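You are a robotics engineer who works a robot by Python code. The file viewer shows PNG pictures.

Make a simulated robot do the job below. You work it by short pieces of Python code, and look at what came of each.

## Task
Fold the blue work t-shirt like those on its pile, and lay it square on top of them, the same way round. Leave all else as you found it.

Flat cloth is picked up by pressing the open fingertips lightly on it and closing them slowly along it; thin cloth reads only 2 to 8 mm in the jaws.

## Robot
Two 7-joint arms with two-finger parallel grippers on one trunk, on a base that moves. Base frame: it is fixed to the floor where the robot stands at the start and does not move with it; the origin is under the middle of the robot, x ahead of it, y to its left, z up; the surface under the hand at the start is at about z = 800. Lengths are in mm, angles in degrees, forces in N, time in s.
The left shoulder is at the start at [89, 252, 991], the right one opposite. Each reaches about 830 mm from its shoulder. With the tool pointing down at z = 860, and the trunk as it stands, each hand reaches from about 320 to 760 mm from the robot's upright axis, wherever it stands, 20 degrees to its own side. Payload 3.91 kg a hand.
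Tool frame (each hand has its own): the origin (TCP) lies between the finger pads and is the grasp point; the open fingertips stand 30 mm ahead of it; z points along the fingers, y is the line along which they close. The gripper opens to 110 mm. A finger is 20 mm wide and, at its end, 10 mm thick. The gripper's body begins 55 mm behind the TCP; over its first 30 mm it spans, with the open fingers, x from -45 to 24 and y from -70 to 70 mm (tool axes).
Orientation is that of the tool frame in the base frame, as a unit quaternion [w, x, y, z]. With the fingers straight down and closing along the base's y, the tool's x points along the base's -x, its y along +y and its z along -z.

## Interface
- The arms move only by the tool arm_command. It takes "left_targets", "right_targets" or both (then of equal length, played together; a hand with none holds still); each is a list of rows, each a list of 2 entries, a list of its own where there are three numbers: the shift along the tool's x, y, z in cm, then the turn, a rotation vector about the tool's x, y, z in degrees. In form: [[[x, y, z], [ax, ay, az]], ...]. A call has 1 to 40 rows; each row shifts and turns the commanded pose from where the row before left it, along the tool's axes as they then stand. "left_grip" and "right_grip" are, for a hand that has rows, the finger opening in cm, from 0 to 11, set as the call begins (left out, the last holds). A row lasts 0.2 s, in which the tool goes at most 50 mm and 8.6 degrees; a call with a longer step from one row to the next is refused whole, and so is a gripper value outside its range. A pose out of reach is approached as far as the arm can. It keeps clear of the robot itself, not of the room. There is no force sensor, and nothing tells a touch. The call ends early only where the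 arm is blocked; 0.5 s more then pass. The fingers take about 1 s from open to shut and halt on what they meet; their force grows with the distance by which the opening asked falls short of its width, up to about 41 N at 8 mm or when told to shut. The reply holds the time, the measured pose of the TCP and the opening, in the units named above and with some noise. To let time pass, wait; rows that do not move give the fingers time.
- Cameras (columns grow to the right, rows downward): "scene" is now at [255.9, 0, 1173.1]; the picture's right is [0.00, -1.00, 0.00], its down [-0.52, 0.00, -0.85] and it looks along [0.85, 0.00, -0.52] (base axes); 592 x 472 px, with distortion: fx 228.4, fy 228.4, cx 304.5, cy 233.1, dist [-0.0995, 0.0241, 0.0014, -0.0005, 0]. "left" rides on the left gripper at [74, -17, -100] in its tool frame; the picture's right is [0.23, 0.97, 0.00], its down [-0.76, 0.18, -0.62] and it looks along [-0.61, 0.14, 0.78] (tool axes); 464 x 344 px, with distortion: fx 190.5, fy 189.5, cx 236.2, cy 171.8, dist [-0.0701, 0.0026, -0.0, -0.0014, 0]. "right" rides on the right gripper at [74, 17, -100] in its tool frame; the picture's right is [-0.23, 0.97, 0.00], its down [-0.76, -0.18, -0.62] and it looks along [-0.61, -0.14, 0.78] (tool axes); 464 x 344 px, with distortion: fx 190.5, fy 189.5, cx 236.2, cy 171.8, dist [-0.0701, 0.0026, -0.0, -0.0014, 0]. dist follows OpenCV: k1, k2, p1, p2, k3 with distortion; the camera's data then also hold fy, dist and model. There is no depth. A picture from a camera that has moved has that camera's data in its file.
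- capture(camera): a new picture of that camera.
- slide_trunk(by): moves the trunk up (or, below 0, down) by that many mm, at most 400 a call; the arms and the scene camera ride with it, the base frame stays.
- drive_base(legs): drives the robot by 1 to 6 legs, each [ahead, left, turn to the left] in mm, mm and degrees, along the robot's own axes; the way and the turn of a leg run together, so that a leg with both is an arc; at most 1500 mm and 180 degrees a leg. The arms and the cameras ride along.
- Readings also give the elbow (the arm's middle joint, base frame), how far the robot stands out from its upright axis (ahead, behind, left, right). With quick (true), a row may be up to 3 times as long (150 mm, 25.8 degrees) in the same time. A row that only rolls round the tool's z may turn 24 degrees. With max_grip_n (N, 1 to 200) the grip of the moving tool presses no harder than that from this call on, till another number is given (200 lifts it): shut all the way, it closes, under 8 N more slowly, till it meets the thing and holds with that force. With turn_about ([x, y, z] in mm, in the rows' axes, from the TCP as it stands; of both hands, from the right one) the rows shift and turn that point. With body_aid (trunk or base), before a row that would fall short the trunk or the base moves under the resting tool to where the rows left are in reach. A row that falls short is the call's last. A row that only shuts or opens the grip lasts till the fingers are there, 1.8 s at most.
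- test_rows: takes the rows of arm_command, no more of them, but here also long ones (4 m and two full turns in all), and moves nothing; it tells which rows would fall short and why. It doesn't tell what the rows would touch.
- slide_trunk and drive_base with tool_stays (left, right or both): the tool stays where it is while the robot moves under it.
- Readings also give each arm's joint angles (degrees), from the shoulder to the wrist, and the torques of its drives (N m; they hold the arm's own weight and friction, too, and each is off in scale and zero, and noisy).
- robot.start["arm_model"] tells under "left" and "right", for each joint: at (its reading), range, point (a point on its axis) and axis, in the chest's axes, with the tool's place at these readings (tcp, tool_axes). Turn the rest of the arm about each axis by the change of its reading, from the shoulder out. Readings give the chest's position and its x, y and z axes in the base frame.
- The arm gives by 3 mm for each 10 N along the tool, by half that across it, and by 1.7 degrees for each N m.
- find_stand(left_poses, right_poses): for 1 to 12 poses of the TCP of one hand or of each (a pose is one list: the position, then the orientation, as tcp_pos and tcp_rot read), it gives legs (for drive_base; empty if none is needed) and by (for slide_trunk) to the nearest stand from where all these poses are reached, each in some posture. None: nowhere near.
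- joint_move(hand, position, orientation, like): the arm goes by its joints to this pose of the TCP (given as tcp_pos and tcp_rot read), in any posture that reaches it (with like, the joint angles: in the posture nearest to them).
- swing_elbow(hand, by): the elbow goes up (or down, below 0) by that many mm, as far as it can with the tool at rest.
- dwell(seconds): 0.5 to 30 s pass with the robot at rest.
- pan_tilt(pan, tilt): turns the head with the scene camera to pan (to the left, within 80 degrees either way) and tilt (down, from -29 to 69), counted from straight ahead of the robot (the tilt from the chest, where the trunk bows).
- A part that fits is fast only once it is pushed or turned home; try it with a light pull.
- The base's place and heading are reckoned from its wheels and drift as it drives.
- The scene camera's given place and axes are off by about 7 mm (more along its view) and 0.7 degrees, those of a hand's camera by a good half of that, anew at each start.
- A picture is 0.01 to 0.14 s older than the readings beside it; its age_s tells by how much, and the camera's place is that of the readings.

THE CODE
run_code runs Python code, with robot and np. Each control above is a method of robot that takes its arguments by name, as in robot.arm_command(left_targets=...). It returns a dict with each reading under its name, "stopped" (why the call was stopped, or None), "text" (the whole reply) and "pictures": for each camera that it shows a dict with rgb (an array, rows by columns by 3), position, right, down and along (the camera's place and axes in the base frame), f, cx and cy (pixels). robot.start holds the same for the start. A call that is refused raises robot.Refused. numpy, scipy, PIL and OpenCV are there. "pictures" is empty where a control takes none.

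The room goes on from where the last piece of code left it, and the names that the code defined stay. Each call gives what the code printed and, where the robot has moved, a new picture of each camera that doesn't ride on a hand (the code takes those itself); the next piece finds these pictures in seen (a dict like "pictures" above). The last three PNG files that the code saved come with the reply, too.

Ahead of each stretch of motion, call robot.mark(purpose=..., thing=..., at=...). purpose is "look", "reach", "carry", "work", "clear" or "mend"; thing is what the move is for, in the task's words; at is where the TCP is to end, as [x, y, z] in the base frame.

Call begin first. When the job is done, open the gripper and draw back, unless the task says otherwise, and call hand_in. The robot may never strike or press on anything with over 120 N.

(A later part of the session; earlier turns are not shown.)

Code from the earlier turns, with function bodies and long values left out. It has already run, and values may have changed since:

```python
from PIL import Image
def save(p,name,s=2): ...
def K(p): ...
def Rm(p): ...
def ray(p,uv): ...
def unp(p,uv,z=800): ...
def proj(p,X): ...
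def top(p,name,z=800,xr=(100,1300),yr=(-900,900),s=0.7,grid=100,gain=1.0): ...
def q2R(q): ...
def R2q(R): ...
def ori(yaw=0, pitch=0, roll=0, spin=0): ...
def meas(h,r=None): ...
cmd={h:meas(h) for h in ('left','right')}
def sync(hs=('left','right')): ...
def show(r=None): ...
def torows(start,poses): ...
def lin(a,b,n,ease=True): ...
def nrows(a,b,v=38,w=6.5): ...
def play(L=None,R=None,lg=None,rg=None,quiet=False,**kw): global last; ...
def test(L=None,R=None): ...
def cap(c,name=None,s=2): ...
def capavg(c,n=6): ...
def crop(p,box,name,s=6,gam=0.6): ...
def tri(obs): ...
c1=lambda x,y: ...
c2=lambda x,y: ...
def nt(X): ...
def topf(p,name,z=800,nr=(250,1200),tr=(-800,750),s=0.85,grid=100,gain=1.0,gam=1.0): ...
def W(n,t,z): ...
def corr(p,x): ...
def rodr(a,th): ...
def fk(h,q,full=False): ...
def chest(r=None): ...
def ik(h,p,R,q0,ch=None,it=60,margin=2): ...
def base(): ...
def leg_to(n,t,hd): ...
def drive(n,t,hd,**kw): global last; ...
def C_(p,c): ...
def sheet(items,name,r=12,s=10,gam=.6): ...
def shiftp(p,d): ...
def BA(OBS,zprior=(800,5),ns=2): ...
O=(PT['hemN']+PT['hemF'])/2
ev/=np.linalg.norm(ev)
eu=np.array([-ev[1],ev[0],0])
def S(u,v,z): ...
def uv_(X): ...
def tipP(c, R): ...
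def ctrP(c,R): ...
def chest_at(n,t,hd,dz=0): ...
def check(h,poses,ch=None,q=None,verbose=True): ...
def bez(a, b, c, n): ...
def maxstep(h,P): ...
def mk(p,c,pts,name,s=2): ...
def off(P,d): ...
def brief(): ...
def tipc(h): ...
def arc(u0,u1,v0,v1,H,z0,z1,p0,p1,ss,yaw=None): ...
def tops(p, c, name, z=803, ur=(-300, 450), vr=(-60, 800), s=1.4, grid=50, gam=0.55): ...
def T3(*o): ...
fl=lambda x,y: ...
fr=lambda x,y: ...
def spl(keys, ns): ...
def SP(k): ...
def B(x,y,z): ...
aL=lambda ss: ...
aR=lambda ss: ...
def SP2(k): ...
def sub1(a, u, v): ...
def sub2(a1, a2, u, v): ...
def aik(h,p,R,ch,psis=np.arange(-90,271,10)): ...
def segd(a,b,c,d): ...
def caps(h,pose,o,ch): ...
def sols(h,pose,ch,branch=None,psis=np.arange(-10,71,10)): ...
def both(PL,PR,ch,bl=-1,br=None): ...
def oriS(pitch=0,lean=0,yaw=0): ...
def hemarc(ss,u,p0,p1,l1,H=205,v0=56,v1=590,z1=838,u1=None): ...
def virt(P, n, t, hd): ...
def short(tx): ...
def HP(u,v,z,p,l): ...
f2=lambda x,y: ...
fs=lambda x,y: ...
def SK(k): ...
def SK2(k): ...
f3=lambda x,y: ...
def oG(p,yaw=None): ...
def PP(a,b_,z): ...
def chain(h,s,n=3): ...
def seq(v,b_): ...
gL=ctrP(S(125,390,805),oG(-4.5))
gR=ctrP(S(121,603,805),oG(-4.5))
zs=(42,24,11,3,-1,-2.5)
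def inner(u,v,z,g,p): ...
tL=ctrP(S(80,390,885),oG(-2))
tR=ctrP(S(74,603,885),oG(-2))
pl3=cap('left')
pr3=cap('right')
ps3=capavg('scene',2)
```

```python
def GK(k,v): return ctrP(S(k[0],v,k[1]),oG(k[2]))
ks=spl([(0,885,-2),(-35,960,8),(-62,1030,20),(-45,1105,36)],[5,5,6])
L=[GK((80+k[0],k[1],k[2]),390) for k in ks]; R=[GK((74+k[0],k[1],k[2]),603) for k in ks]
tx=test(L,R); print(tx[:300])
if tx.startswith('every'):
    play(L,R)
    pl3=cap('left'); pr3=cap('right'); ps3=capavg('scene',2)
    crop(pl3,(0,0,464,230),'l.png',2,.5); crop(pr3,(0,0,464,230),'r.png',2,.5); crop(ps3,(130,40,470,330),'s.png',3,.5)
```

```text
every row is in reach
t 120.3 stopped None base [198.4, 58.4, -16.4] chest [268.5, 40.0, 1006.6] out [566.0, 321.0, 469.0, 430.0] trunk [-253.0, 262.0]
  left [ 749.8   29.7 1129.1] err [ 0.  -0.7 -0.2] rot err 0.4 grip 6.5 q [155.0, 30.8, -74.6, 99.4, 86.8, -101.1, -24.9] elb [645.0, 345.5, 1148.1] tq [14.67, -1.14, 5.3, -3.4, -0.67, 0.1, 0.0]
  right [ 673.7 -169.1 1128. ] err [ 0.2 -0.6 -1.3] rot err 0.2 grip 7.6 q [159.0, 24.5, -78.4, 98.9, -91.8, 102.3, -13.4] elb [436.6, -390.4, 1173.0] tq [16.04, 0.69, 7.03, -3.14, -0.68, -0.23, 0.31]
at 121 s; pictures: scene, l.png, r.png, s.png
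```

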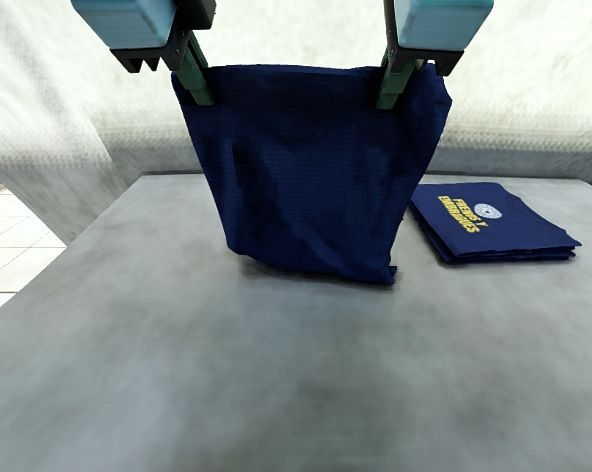

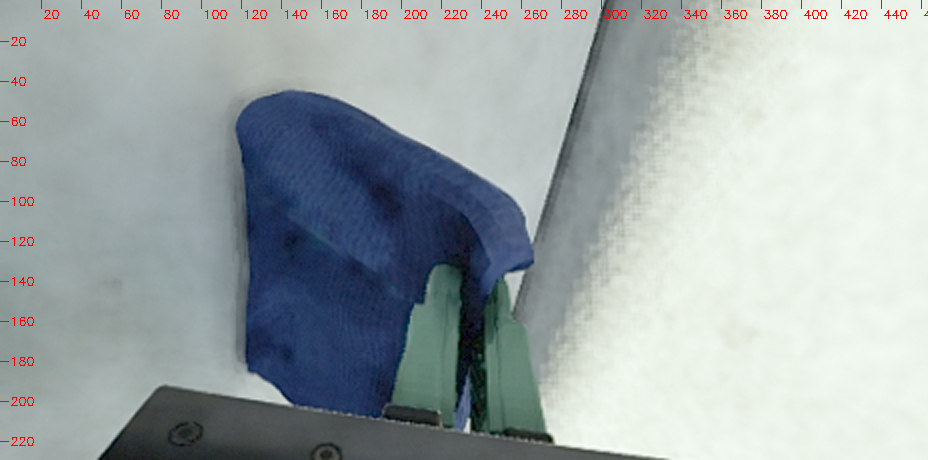

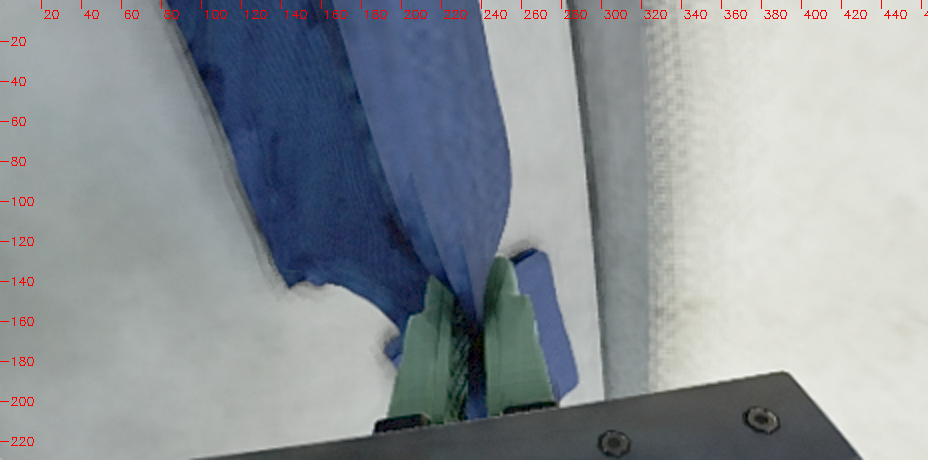

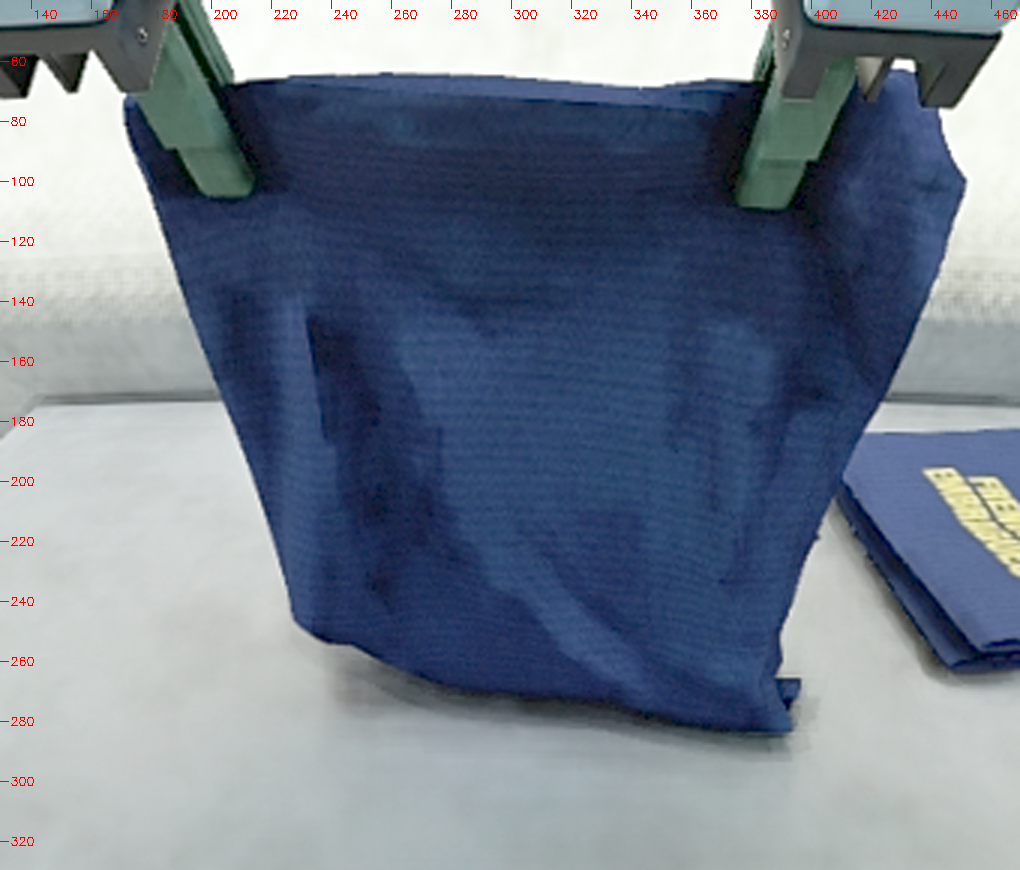

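```python
sc=C_(ps3,'scene'); lc=C_(pl3,'left'); rc=C_(pr3,'right')
fs=lambda x,y:(130+x/3-.5,40+y/3-.5)
print('bottom right',T3((sc,fs(791,730)),(rc,f2(288,287)),(lc,f2(247,371))))
print('flap corner',T3((sc,fs(800,680)),(rc,f2(303,284))))
print('bottom left',T3((sc,fs(300,622)),(lc,f2(240,120))))
for u in (0,20,40):
    d=ray(sc,[fs(300,622),fs(350,645),fs(440,683),fs(600,700),fs(700,724),fs(791,730)]); o=sc['position']; tt=(u-(o-O)@eu)/(d@eu); print(u,uv_(o+d*tt[:,None])[:,1:].tolist())
crop(ps3,(210,200,420,300),'s.png',6,.4); crop(pr3,(90,80,220,200),'r.png',7,.4); crop(pl3,(100,30,280,215),'l.png',5,.4)
```

```text
bottom right (array([-23.2, 675. , 815.3]), [4.7, 1.4, 5.3])
flap corner (array([-10.6, 671. , 851.8]), [5.3, 5.3])
bottom left (array([ -6.9, 384.3, 879.3]), [3.5, 3.5])
0 [[384.2, 875.3], [410.9, 857.2], [462.5, 825.3], [562.8, 814.7], [629.6, 793.2], [690.6, 789.5]]
20 [[373.6, 854.4], [402.2, 834.9], [457.6, 800.7], [565.3, 789.3], [637.1, 766.2], [702.6, 762.3]]
40 [[362.9, 833.4], [393.5, 812.7], [452.7, 776.0], [567.9, 763.9], [644.6, 739.2], [714.6, 735.0]]
at 121 s; pictures: s.png, r.png, l.png
```

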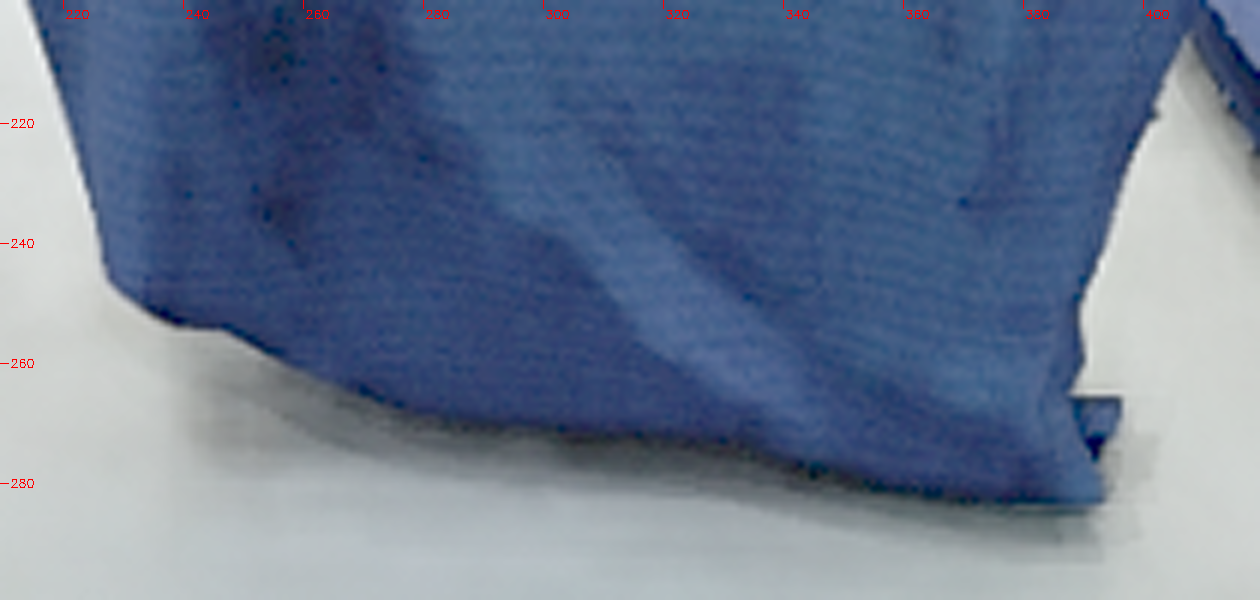

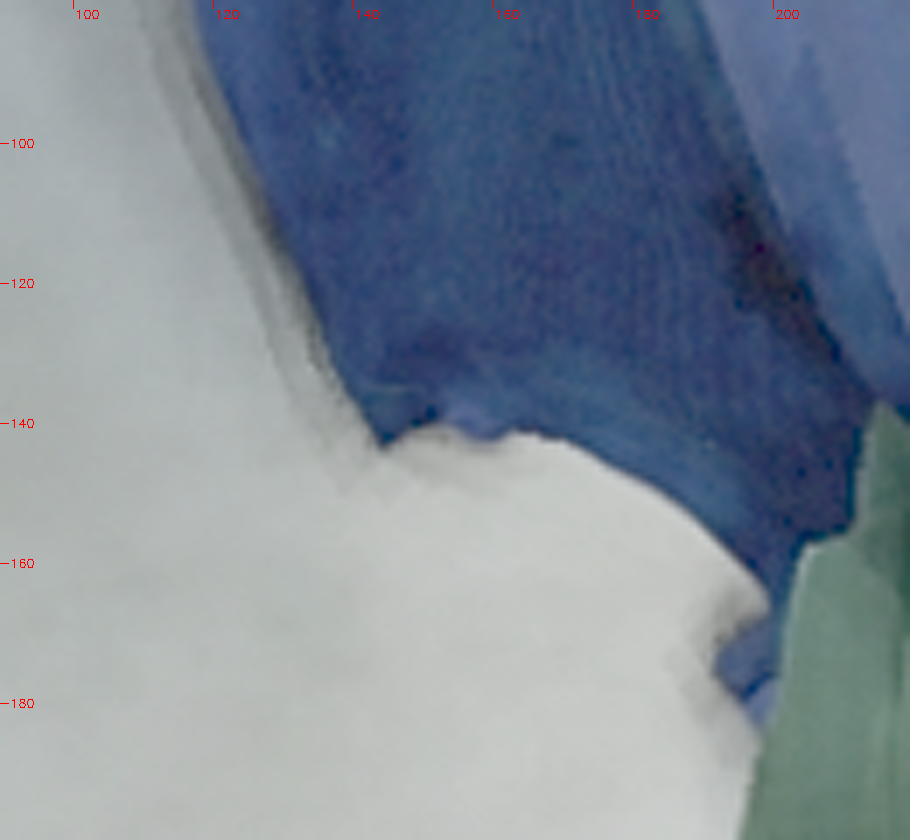

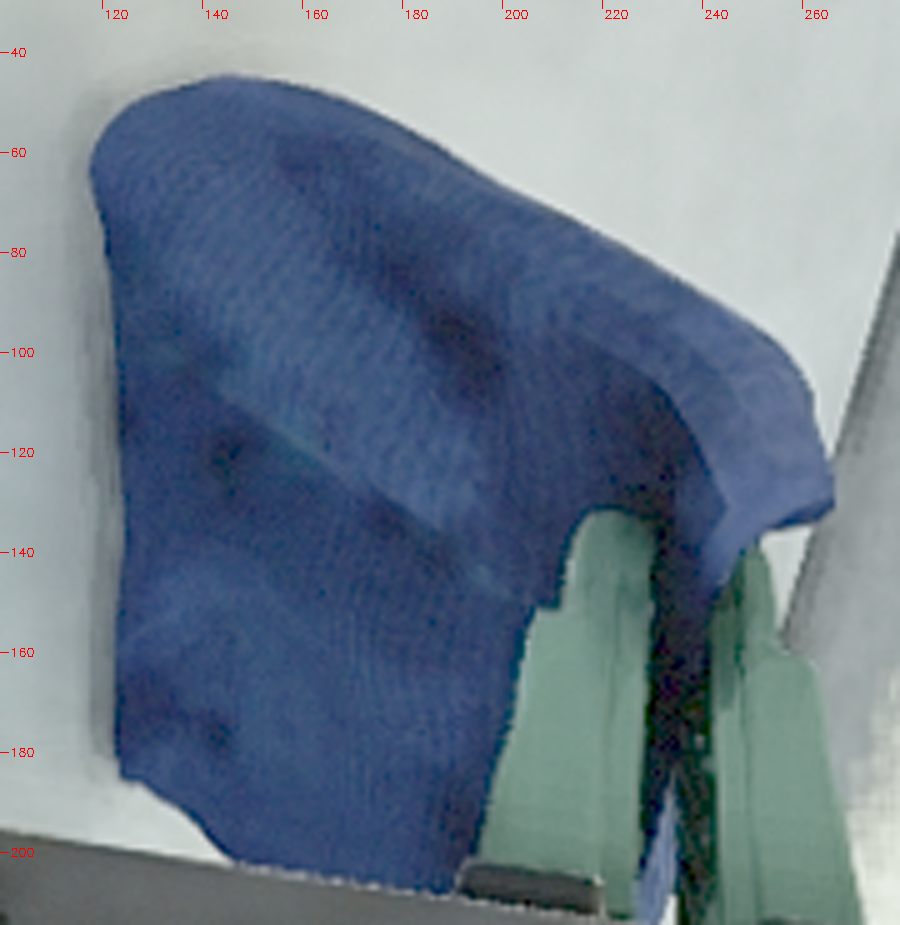

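```python
print(tipc('left'),tipc('right'),nt(meas('left')[0]),nt(meas('right')[0]))
C2=(0,113,-16.4)
def GK(k,v): return ctrP(S(k[0],v,k[1]),oG(k[2]))
up=[(35,1135,48)]
lay=spl([(35,1135,48),(100,1135,55),(98,1100,55),(40,1045,55),(-80,950,55),(-165,870,53),(-190,832,52)],[4,3,4,6,5,3])
L=lin(cmd['left'],GK(up[0],390),3)+[virt(GK(k,390),*C2) for k in [up[0]]+list(lay)]+[virt(GK((-240,850,42),390),*C2)]
R=lin(cmd['right'],GK((29,1135,48),603),3)+[virt(GK((k[0]-6,k[1],k[2]),603),*C2) for k in [up[0]]+list(lay)]+[virt(GK((-246,850,42),603),*C2)]
print(test(L,R))
```

```text
[  35.1  390.7 1104.7] [  29.5  603.5 1103.8] [[ 709.2  245.1 1129.1]] [[ 693.8   32.8 1128. ]]
left hand would fall short: row 30 (row 30: joint 4 at its end (1 is at the shoulder); short by 33.0 mm and 6.0 degrees; the last pose is in reach with the trunk moved by 100.0 mm; with body_aid the robot looks for a place from which the rows are in reach)
right hand would fall short: row 1, 2, 3 (row 1: the arm would meet the robot's body; short by 5.0 mm and 2.0 degrees; another posture of the arm reaches the last pose; with body_aid the robot looks for a place from which the rows are in reach)
at 121 s; pictures: scene
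```

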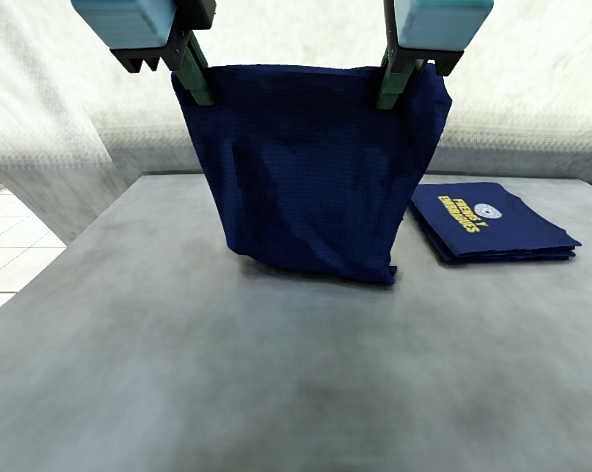

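```python
robot.mark(purpose="mend",thing="folded blue t-shirt, lay it print up on the table",at=[float(v) for v in GK((-195,832,52),603)[0].round()])
ks=spl([(35,1105,36),(55,1128,42),(100,1138,53)],[3,5])
L=[GK(k,390) for k in ks]; R=[GK((k[0]-6,k[1],k[2]),603) for k in ks]
tx=test(L,R); print(tx[:200])
if tx.startswith('every'):
    play(L,R,quiet=True); brief()
    drive(2,113,-16.4,tool_stays='both'); sync()
    pl3=cap('left'); pr3=cap('right'); ps3=capavg('scene',2)
    crop(pl3,(0,0,464,230),'l.png',2,.5); crop(pr3,(0,0,464,230),'r.png',2,.5); crop(ps3,(200,50,430,270),'s.png',4,.45)
```

```text
every row is in reach
t 123.4 | left z 1157.9 err [ 0.9 -1.2  1.8] grip 6.7 tq [15.38, -0.22, 5.72, -2.96, -0.94, 0.21] | right z 1155.3 err [-2.3 -1.  -0.8] grip 7.8 tq [16.81, 1.43, 7.58, -2.58, -0.93, -0.41]
leg [-171.1, 0.9, 0.0] took 4.3999999999999915 base nt [[  0.9 116.7   0. ]] -16.1
t 127.8 stopped None base [34.6, 111.5, -16.1] chest [103.7, 88.7, 1005.9] out [799.0, 321.0, 363.0, 346.0] trunk [-253.0, 261.0]
  left [ 802.8   10.6 1156. ] err [-2.3 -0.4 -0.1] rot err 0.3 grip 6.7 q [149.6, 11.3, -79.4, 48.9, 67.3, -73.1, -54.4] elb [489.6, 279.7, 1132.3] tq [20.43, 1.98, 4.23, -0.65, -0.68, 0.5, 0.02]
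  right [ 726.3 -187.5 1154. ] err [-2.5  0.5 -2.1] rot err 0.1 grip 7.8 q [151.0, 8.7, -82.3, 52.6, -116.1, 77.7, -42.6] elb [331.0, -260.4, 1137.3] tq [22.86, 2.31, 6.25, -0.49, -0.74, -0.79, 0.25]
at 129 s; pictures: scene, l.png, r.png, s.png
```

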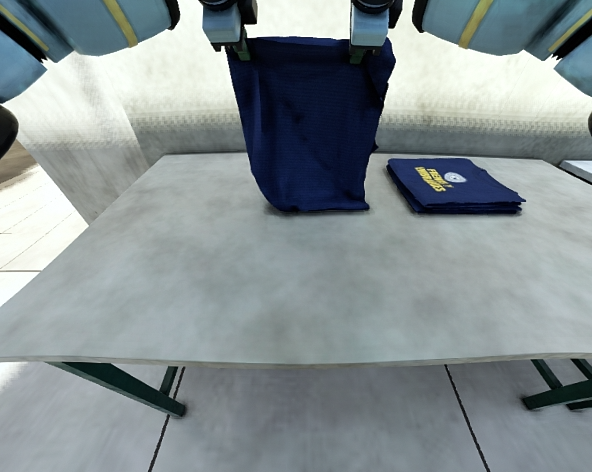

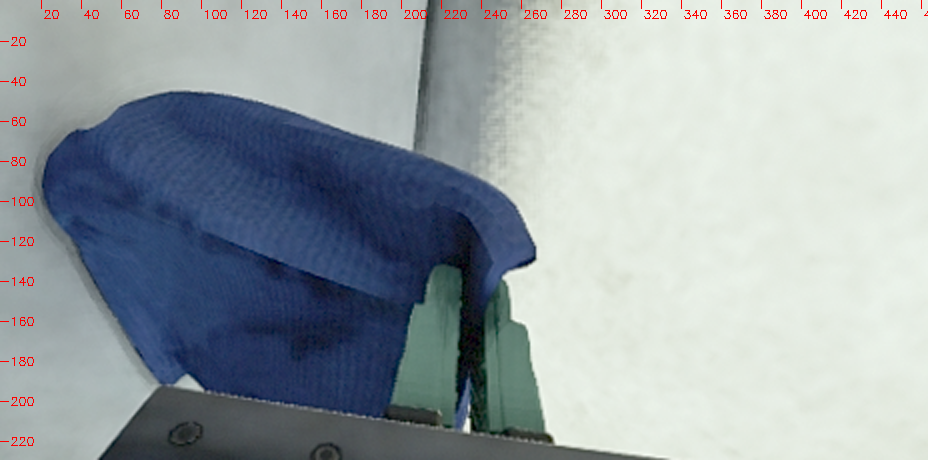

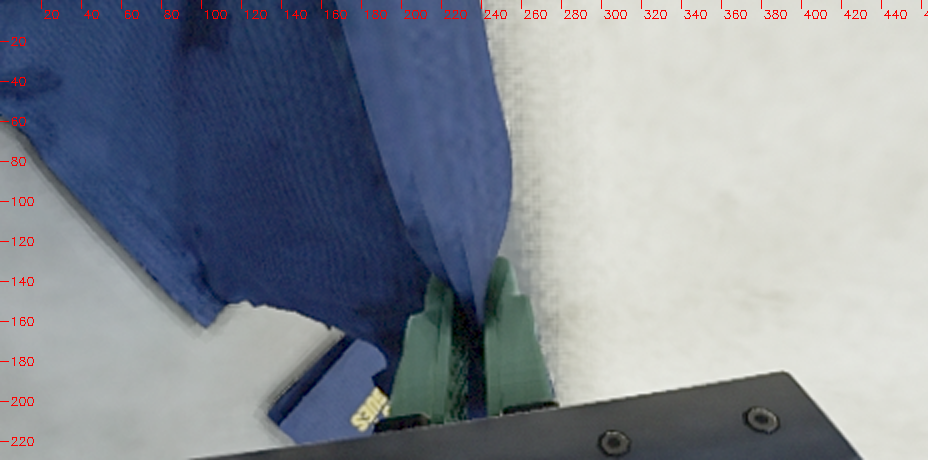

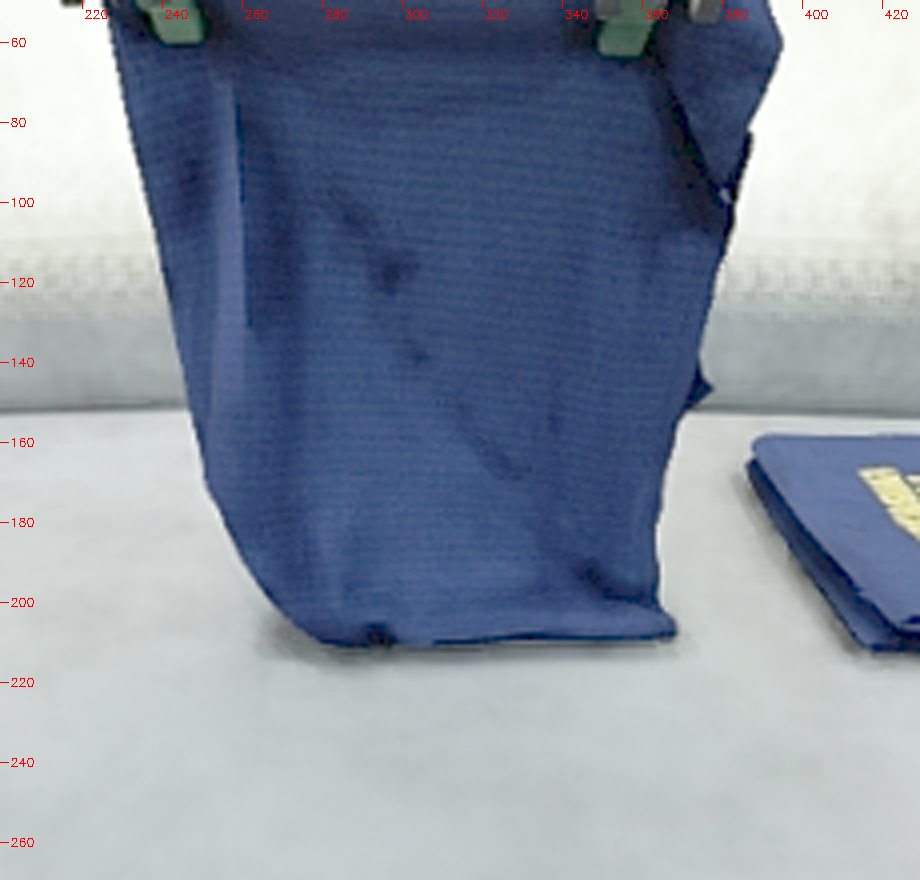

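```python
ks=spl([(100,1138,53),(30,1130,54),(-60,1040,55),(-150,915,54),(-188,836,53)],[4,6,7,5])
L=[GK(k,390) for k in ks]; R=[GK((k[0]-6,k[1],k[2]),603) for k in ks]
tx=test(L,R); print(tx[:300],maxstep('left',L))
if tx.startswith('every'):
    play(L,R)
    pl3=cap('left'); pr3=cap('right'); ps3=capavg('scene',2)
    crop(pl3,(0,0,464,230),'l.png',2,.5); crop(pr3,(0,0,464,230),'r.png',2,.5); crop(ps3,(170,150,470,370),'s.png',4,.45)
```

```text
every row is in reach (np.float64(2.4), np.float64(0.6))
t 133.4 stopped None base [34.6, 111.5, -16.1] chest [103.5, 89.2, 1004.6] out [513.0, 321.0, 517.0, 421.0] trunk [-253.0, 261.0]
  left [533.3 104.7 856.2] err [-0.1 -1.8  2.1] rot err 0.3 grip 6.7 q [127.7, 41.5, -96.7, 142.4, 34.0, -93.6, 8.2] elb [502.9, 440.9, 994.2] tq [12.26, 0.01, 4.85, -0.58, -0.93, -0.14, -0.04]
  right [457.1 -92.4 856.5] err [-0.   0.   2.4] rot err 0.4 grip 7.8 q [138.9, 21.6, -105.8, 137.1, -136.4, 100.7, 29.7] elb [325.4, -338.6, 1055.4] tq [15.35, 0.73, 7.78, -0.46, -0.62, 0.23, 0.17]
at 133 s; pictures: scene, l.png, r.png, s.png
```

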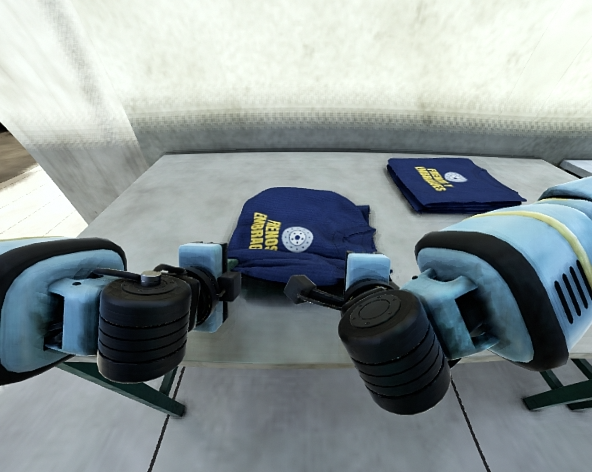

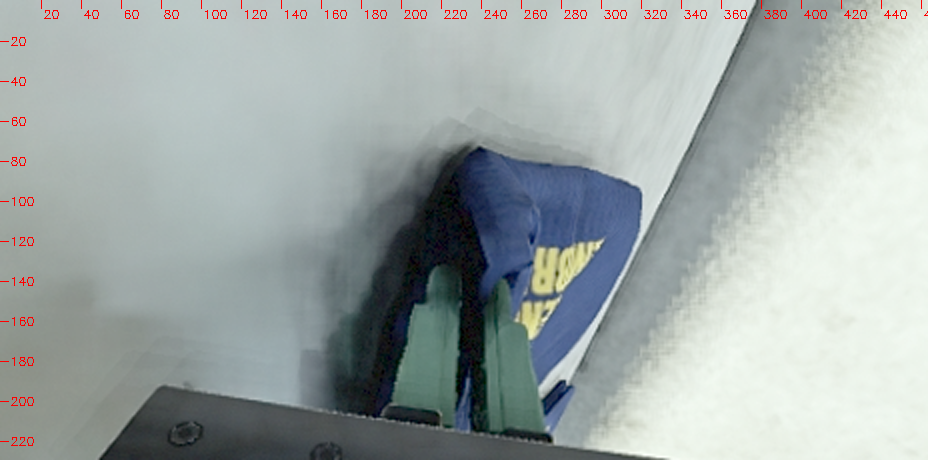

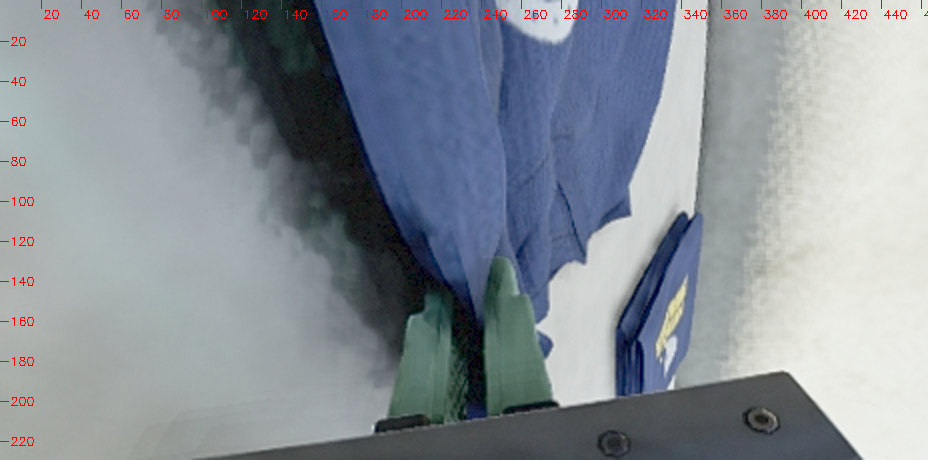

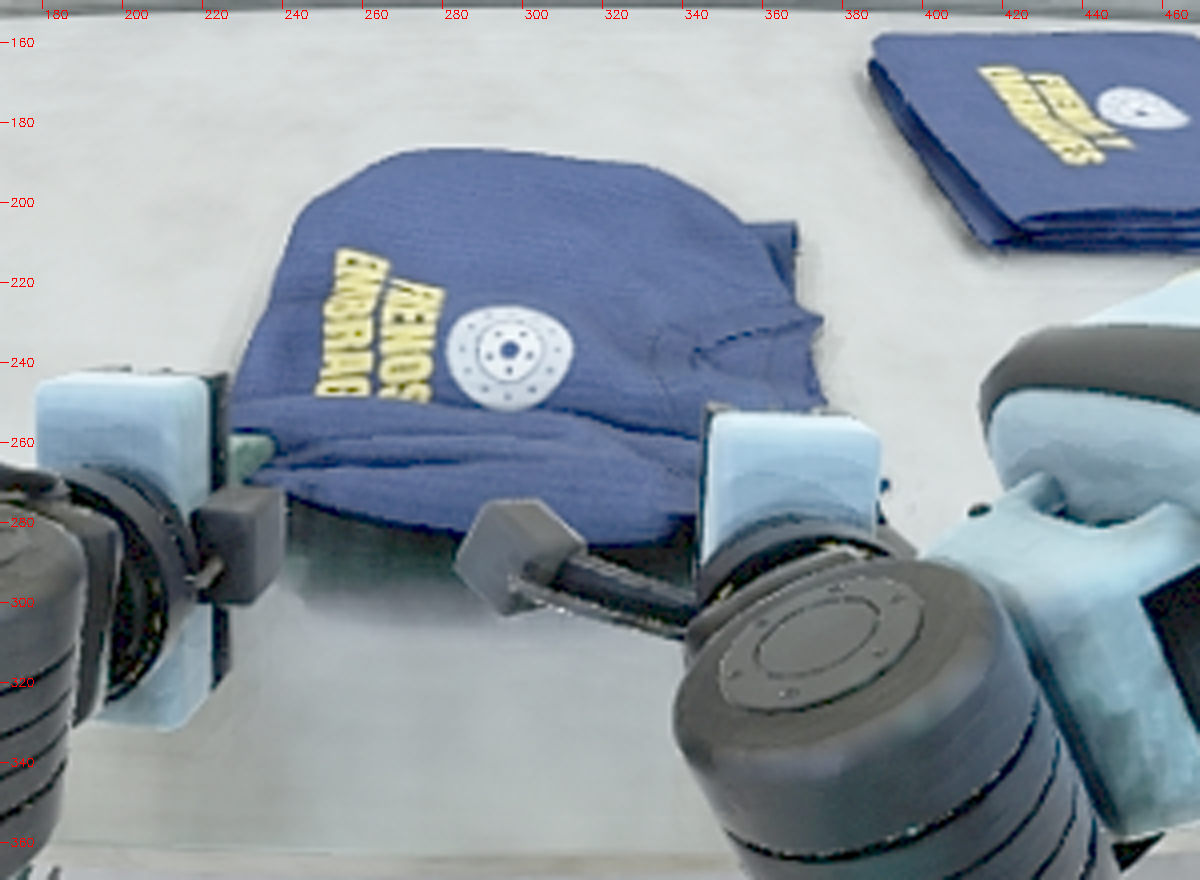

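```python
robot.mark(purpose="clear",thing="folded blue t-shirt",at=[float(v) for v in S(-200,760,960).round()])
ks=spl([(-188,836,53,0),(-215,838,42,0),(-245,862,28,5),(-215,930,15,150)],[3,3,7])
L=[cmd['left']]*2+[GK(k,390-k[3]) for k in ks]; R=[cmd['right']]*2+[GK((k[0]-6,k[1],k[2]),603+k[3]) for k in ks]
tx=test(L,R); print(tx[:300],maxstep('left',L))
if tx.startswith('every'):
    play(L,R,3.2,3.2)
    pl3=cap('left'); pr3=cap('right'); ps3=capavg('scene',3)
    crop(pl3,(0,0,464,230),'l.png',2,.5); crop(ps3,(190,160,430,320),'s.png',5,.45); tops(ps3,'scene','t.png',822,(-300,220),(280,780),2.0,25)
```

```text
every row is in reach (np.float64(3.6), np.float64(5.2))
t 137.2 stopped None base [34.6, 111.5, -16.1] chest [103.0, 88.7, 1006.0] out [517.0, 321.0, 603.0, 572.0] trunk [-253.0, 261.0]
  left [570.9 252.3 959.5] err [-2.1  0.7  0.5] rot err 0.2 grip 32.1 q [139.0, 61.9, -76.8, 120.1, 95.5, -99.6, -34.5] elb [436.9, 547.1, 1041.1] tq [11.63, -2.03, 5.82, -2.2, -0.14, -0.01, 0.01]
  right [ 396.5 -229.6  958.4] err [-0.7  0.8 -0.6] rot err 0.3 grip 31.8 q [143.4, 54.2, -80.2, 127.1, -82.1, 99.1, -13.5] elb [175.7, -458.2, 1067.1] tq [14.51, -1.67, 6.91, -2.56, -0.31, -0.17, 0.21]
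at 137 s; pictures: scene, l.png, s.png, t.png
```

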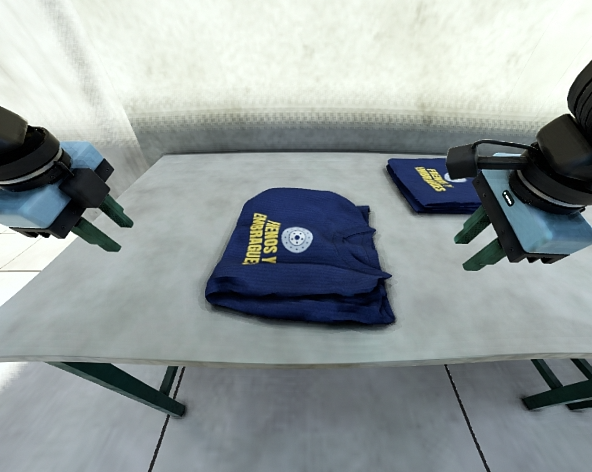

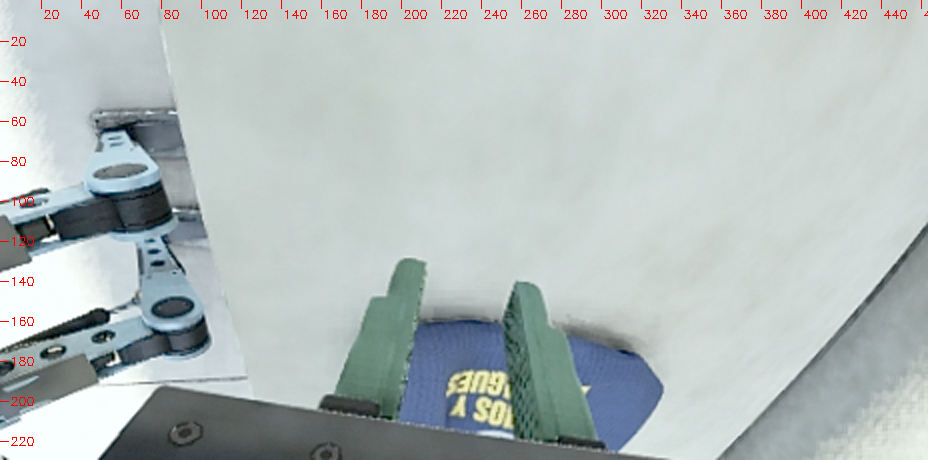

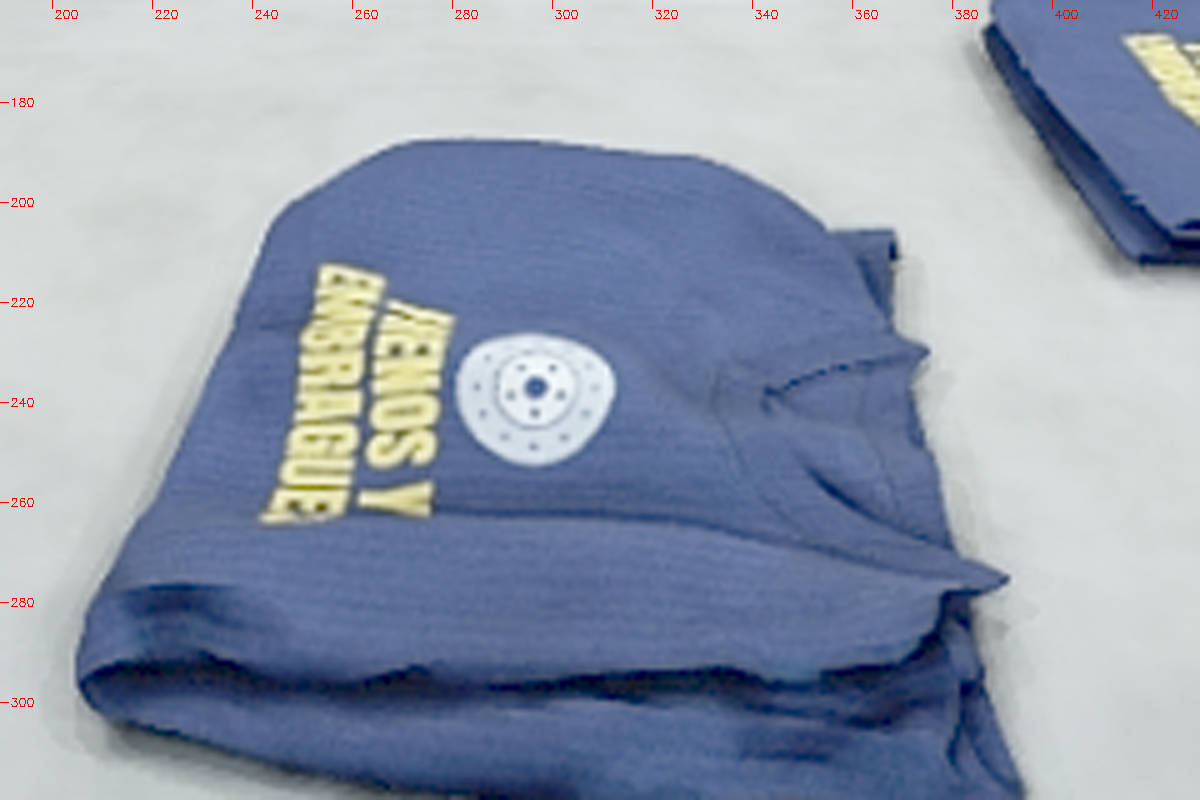

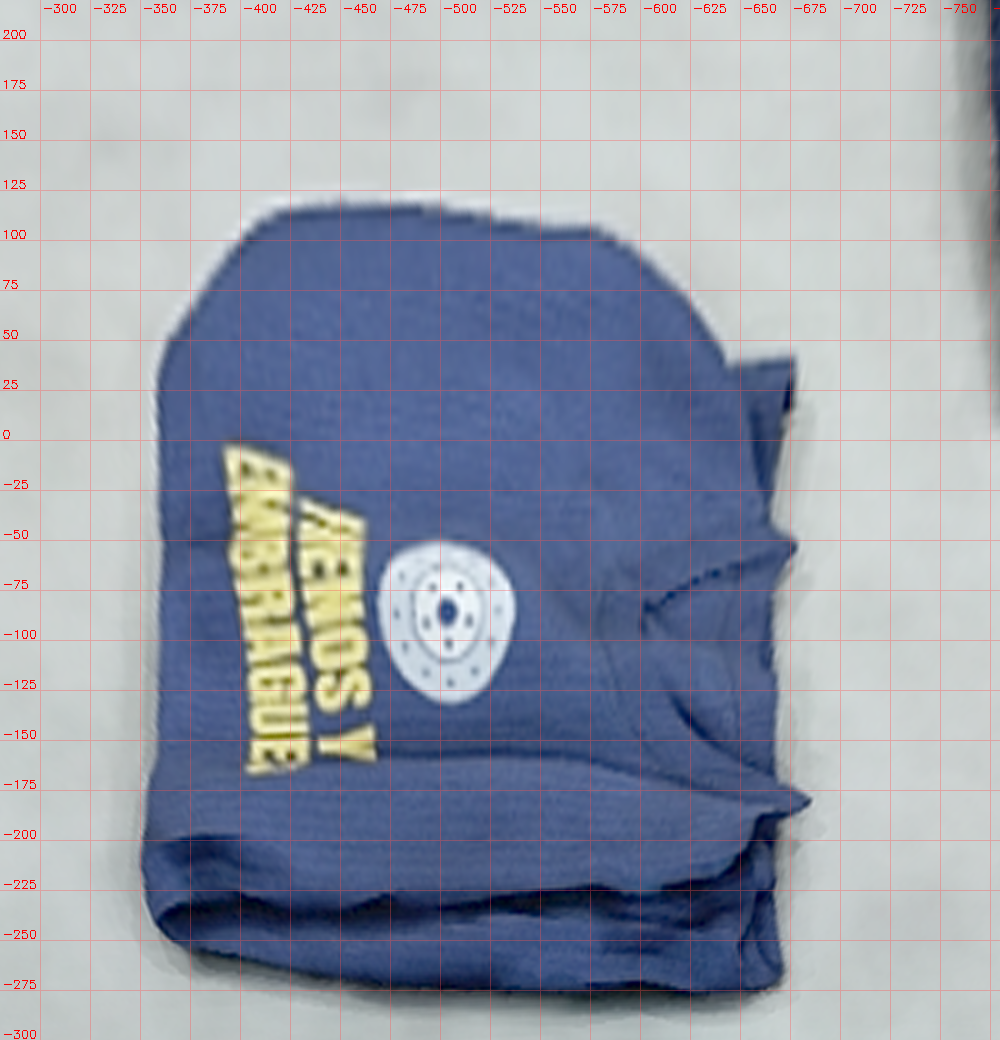

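```python
gN=tipP(S(-200,628,814),oriS(15)); gF=tipP(S(-22,630,814),oriS(3))
hN=off(gN,[0,0,75]); hF=off(gF,[0,0,75])
n=16
L=bez(cmd['left'],hN,(cmd['left'][0]+hN[0])/2+[0,0,20],n); R=bez(cmd['right'],hF,S(-20,760,960),n)
print(maxstep('left',L),maxstep('right',R))
up=[tipP(S(-200,560,930),oriS(20)),tipP(S(-22,560,930),oriS(10))]
print(test(L+[gN,up[0]],R+[gF,up[1]]))
```

```text
(np.float64(3.2), np.float64(7.7)) (np.float64(2.3), np.float64(7.7))
every row is in reach
at 137 s; pictures: scene
```

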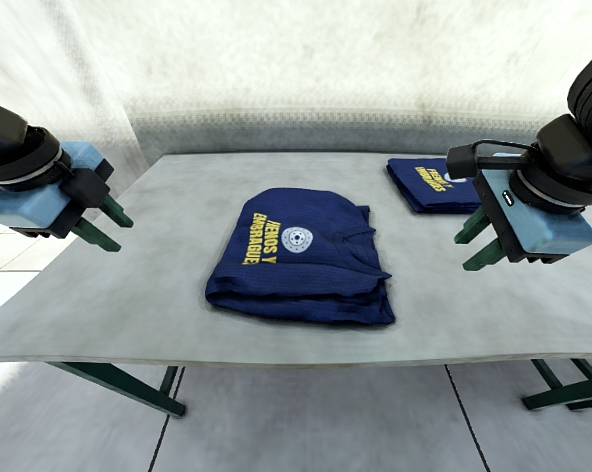

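```python
ps6=ps3
robot.mark(purpose="mend",thing="blue t-shirt, shoulders, to open the half fold",at=[float(v) for v in gF[0].round()])
play(L,R,5,5)
pl3=capavg('left',2); pr3=capavg('right',2)
crop(pl3,(60,0,400,230),'l.png',3,.5); crop(pr3,(60,0,400,230),'r.png',3,.5); crop(ps6,(320,185,410,335),'s.png',7,.45)
print(uv_(pl3['position']),uv_(pr3['position']))
```

```text
t 140.8 stopped None base [34.6, 111.5, -16.1] chest [102.5, 89.8, 1006.6] out [707.0, 321.0, 309.0, 374.0] trunk [-253.0, 261.0]
  left [ 466.8 -122.6  922.6] err [-0.8  0.   2. ] rot err 0.3 grip 50.5 q [139.9, -2.5, -85.4, 87.8, 88.8, -93.9, 87.0] elb [484.1, 193.6, 1076.1] tq [15.6, 3.98, 5.8, -2.01, -0.33, 0.02, -0.03]
  right [ 637.1 -184.1  918.6] err [ 0.6  0.  -0.6] rot err 0.2 grip 50.2 q [134.8, 13.8, -84.6, 57.5, -88.9, 98.9, -132.6] elb [346.3, -297.2, 1049.7] tq [22.82, 1.04, 6.96, 0.26, -0.05, -0.27, 0.2]
[[-297.7  645.6 1001.3]] [[ -97.2  611.8 1015.1]]
at 141 s; pictures: scene, l.png, r.png, s.png
```

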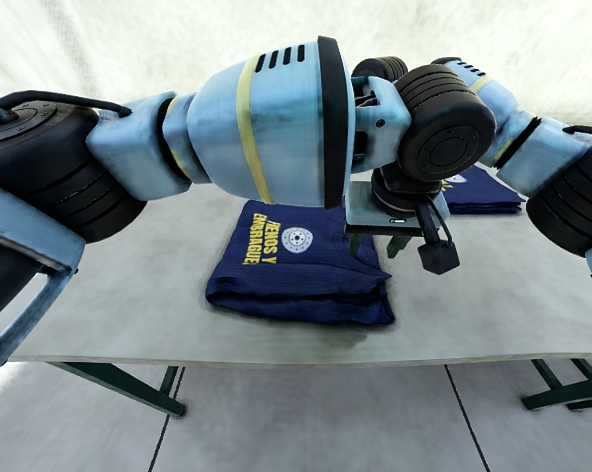

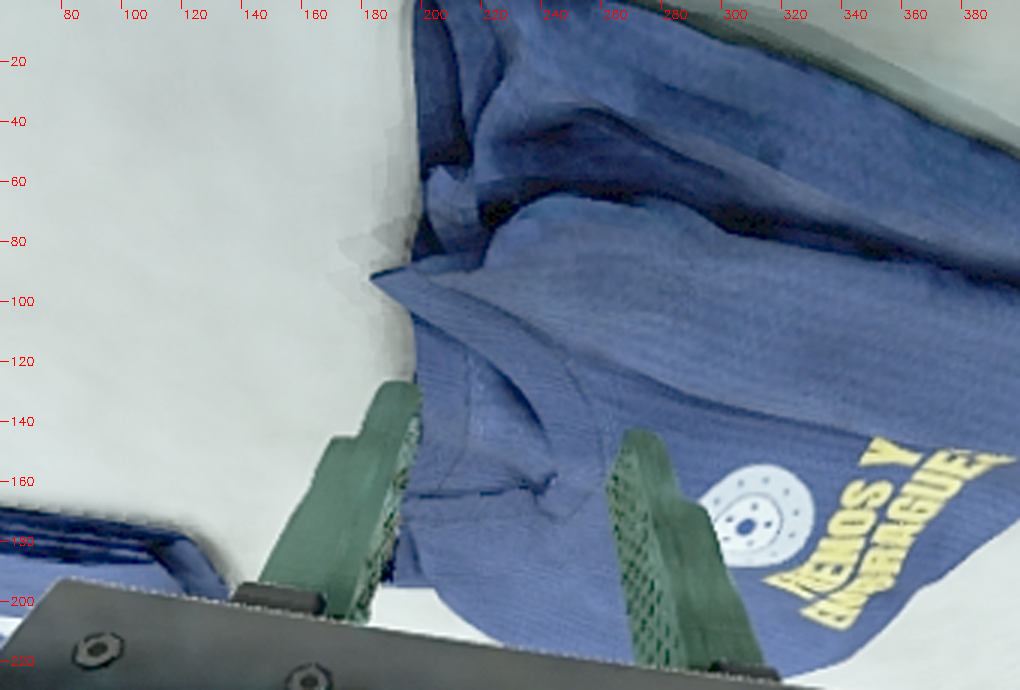

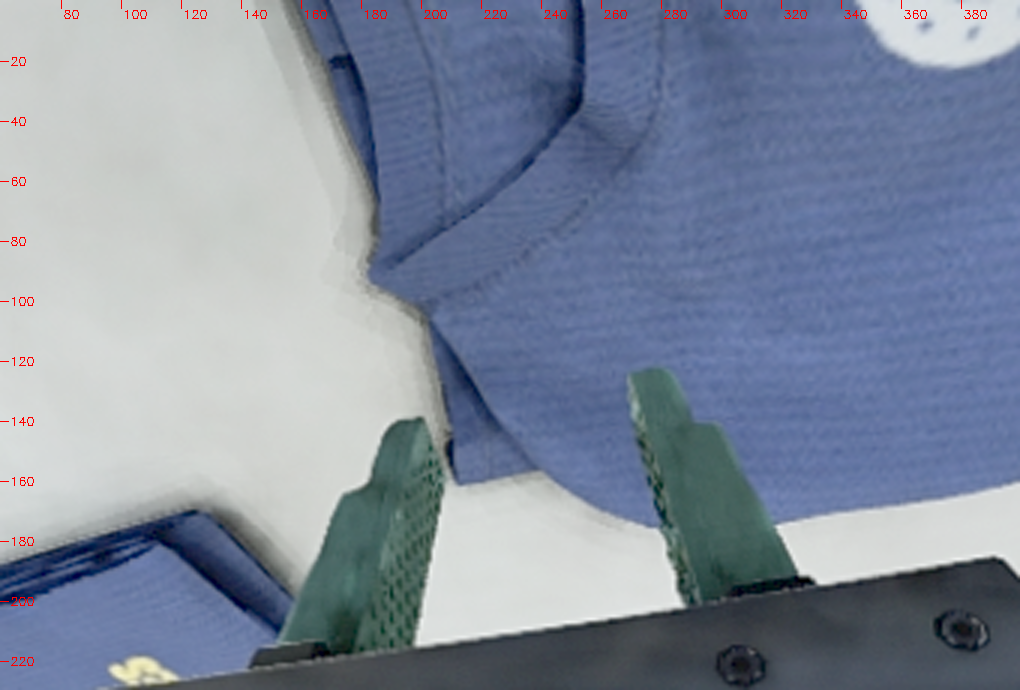

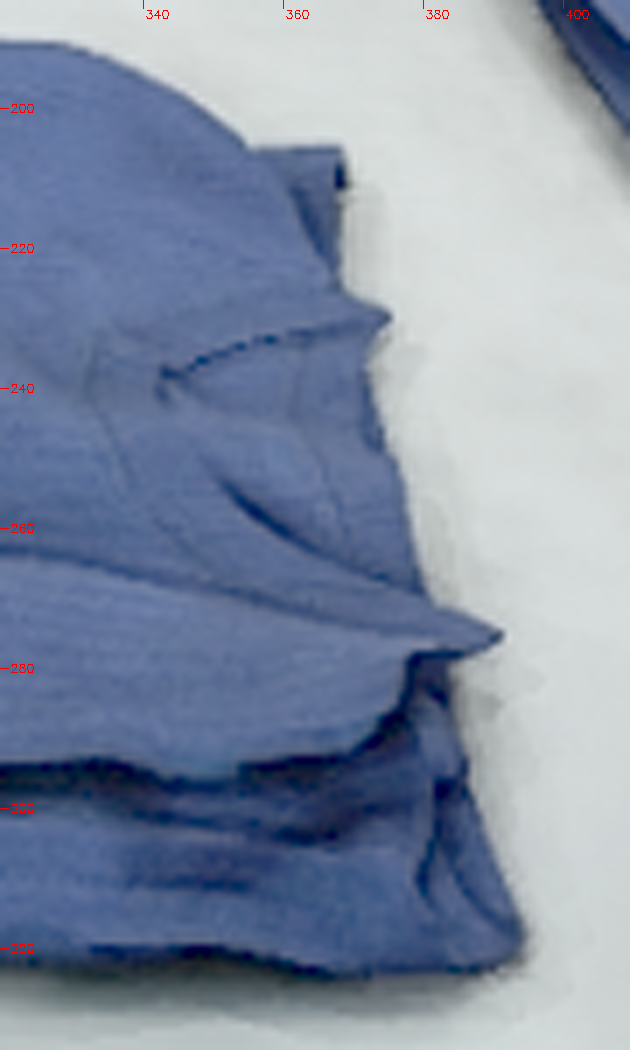

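```python
sc=C_(ps6,'scene'); lc=C_(pl3,'left'); rc=C_(pr3,'right')
fs=lambda x,y:(320+x/7-.5,185+y/7-.5); f3=lambda x,y:(60+x/3-.5,y/3-.5)
print('collar N',T3((sc,fs(504,635)),(lc,f3(371,276))))
print('collar F',T3((sc,fs(392,317)),(rc,f3(368,276))))
print('neck root N',T3((sc,fs(410,655)),(lc,f3(484,268))))
print('shoulder N',T3((sc,fs(370,745)),(lc,f3(530,200))))
print('bump N',T3((sc,fs(130,757)),(lc,f3(720,232))))
print('hem far',T3((sc,fs(342,147)),(rc,f3(459,484)),(lc,f3(393,585))))
print('neck V',T3((sc,fs(162,372)),(rc,f3(583,100)),(lc,f3(552,478))))
print('logo',T3((sc,(296.5,237)),(lc,f3(747,526))))
print('E',T3((sc,(247.5+1,212.5)),(lc,f3(803,612))))
print('Y',T3((sc,(275.5,263)),(lc,f3(875,437))))
a=tops(pl3,'left',None,840,(-280,20),(520,740),2.6,25); b_=tops(pr3,'right',None,825,(-200,100),(520,740),2.6,25)
Image.fromarray(np.hstack([a,b_])).save('t1.png')
```

```text
collar N (array([-174.6,  689.6,  813.5]), [0.8, 0.8])
collar F (array([-41.2, 682.9, 811.3]), [0.1, 0.1])
neck root N (array([-208.1,  649.4,  848.4]), [0.1, 0.1])
shoulder N (array([-223.6,  640.2,  833.6]), [0.1, 0.1])
bump N (array([-226.6,  583. ,  829.8]), [0.0, 0.0])
hem far (array([ 51.6, 679.3, 814.6]), [1.5, 0.6, 1.5])
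neck V (array([-75.9, 601.5, 811.1]), [3.8, 0.9, 4.1])
logo (array([-95.9, 503.9, 831.4]), [0.0, 0.0])
E (array([ 58. , 357.7, 777.6]), [2.4, 2.4])
Y (array([-151.4,  465.9,  811.5]), [0.4, 0.4])
at 141 s; pictures: t1.png
```

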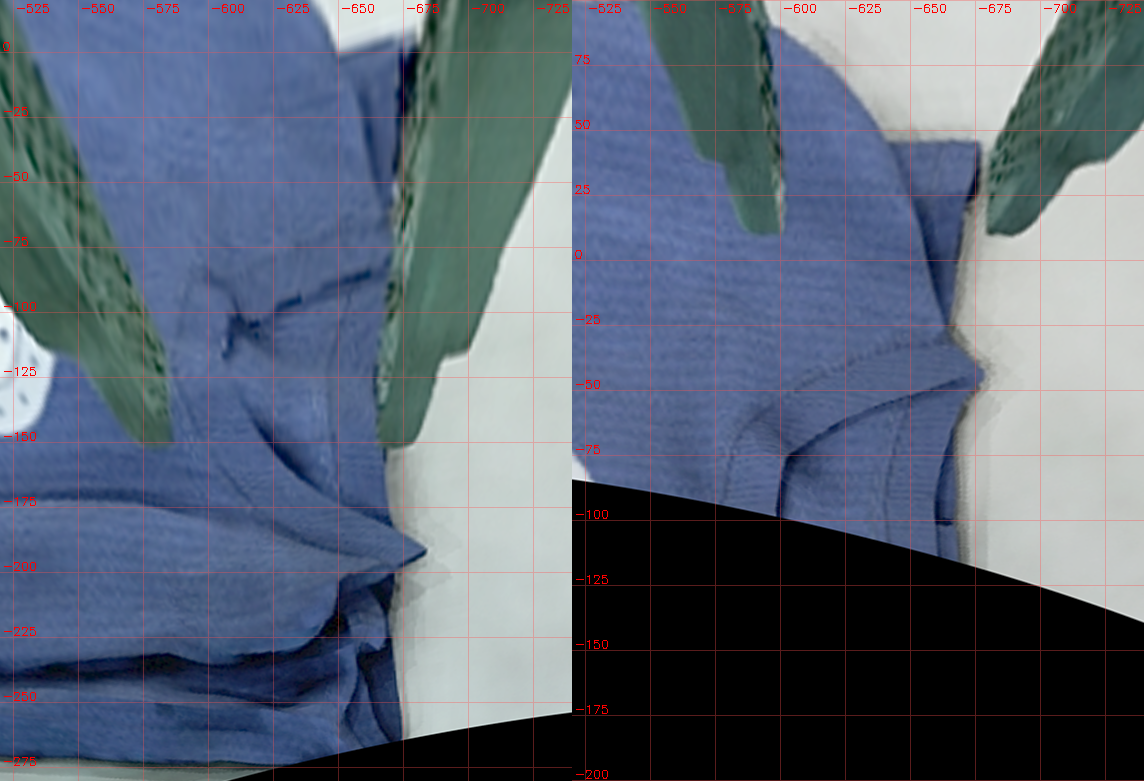

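```python
gN=tipP(S(-212,620,819),oriS(15)); gF=tipP(S(-2,622,811),oriS(3))
L=lin(cmd['left'],gN,5); R=lin(cmd['right'],gF,5)
play(L,R,quiet=True); brief()
for g in (34,18,0):
    sh=-min(18,(50-g)/2*0.8); k=1 if g else 3
    play([off(gN,ev*sh)]*k,[off(gF,ev*sh)]*k,g/10,g/10,quiet=True); brief()
pl3=cap('left'); pr3=cap('right')
crop(pl3,(110,20,370,220),'l.png',3,.5); crop(pr3,(110,20,370,220),'r.png',3,.5)
```

```text
t 142.3 | left z 852.6 err [-0.3 -1.6  2. ] grip 50.5 tq [15.67, 1.16, 6.05, -1.74, -0.14, -0.07] | right z 840.2 err [-1.  -3.5 -1. ] grip 50.2 tq [23.21, -0.02, 6.89, 0.17, -0.02, -0.3]
t 143.4 | left z 853.1 err [-2.  -1.4  2.5] grip 33.1 tq [15.96, 1.24, 6.33, -1.69, -0.24, -0.1] | right z 840.9 err [-0.8 -1.7 -0.3] grip 34.3 tq [23.85, 1.2, 6.49, 0.38, 0.06, -0.16]
t 144.4 | left z 851.5 err [-0.9 -1.6  0.9] grip 16.9 tq [15.71, 2.62, 5.96, -1.2, -0.25, -0.08] | right z 840.3 err [-1.1 -1.3 -0.9] grip 16.3 tq [24.17, 0.36, 6.38, 0.53, 0.07, -0.16]
t 145.4 | left z 852.4 err [-0.7 -1.   1.8] grip 6.4 tq [15.61, 1.49, 6.35, -1.68, -0.2, -0.17] | right z 840.5 err [-1.5 -1.9 -0.7] grip 0.5 tq [23.45, -0.02, 6.41, 0.28, -0.03, -0.16]
at 147 s; pictures: scene, l.png, r.png
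```

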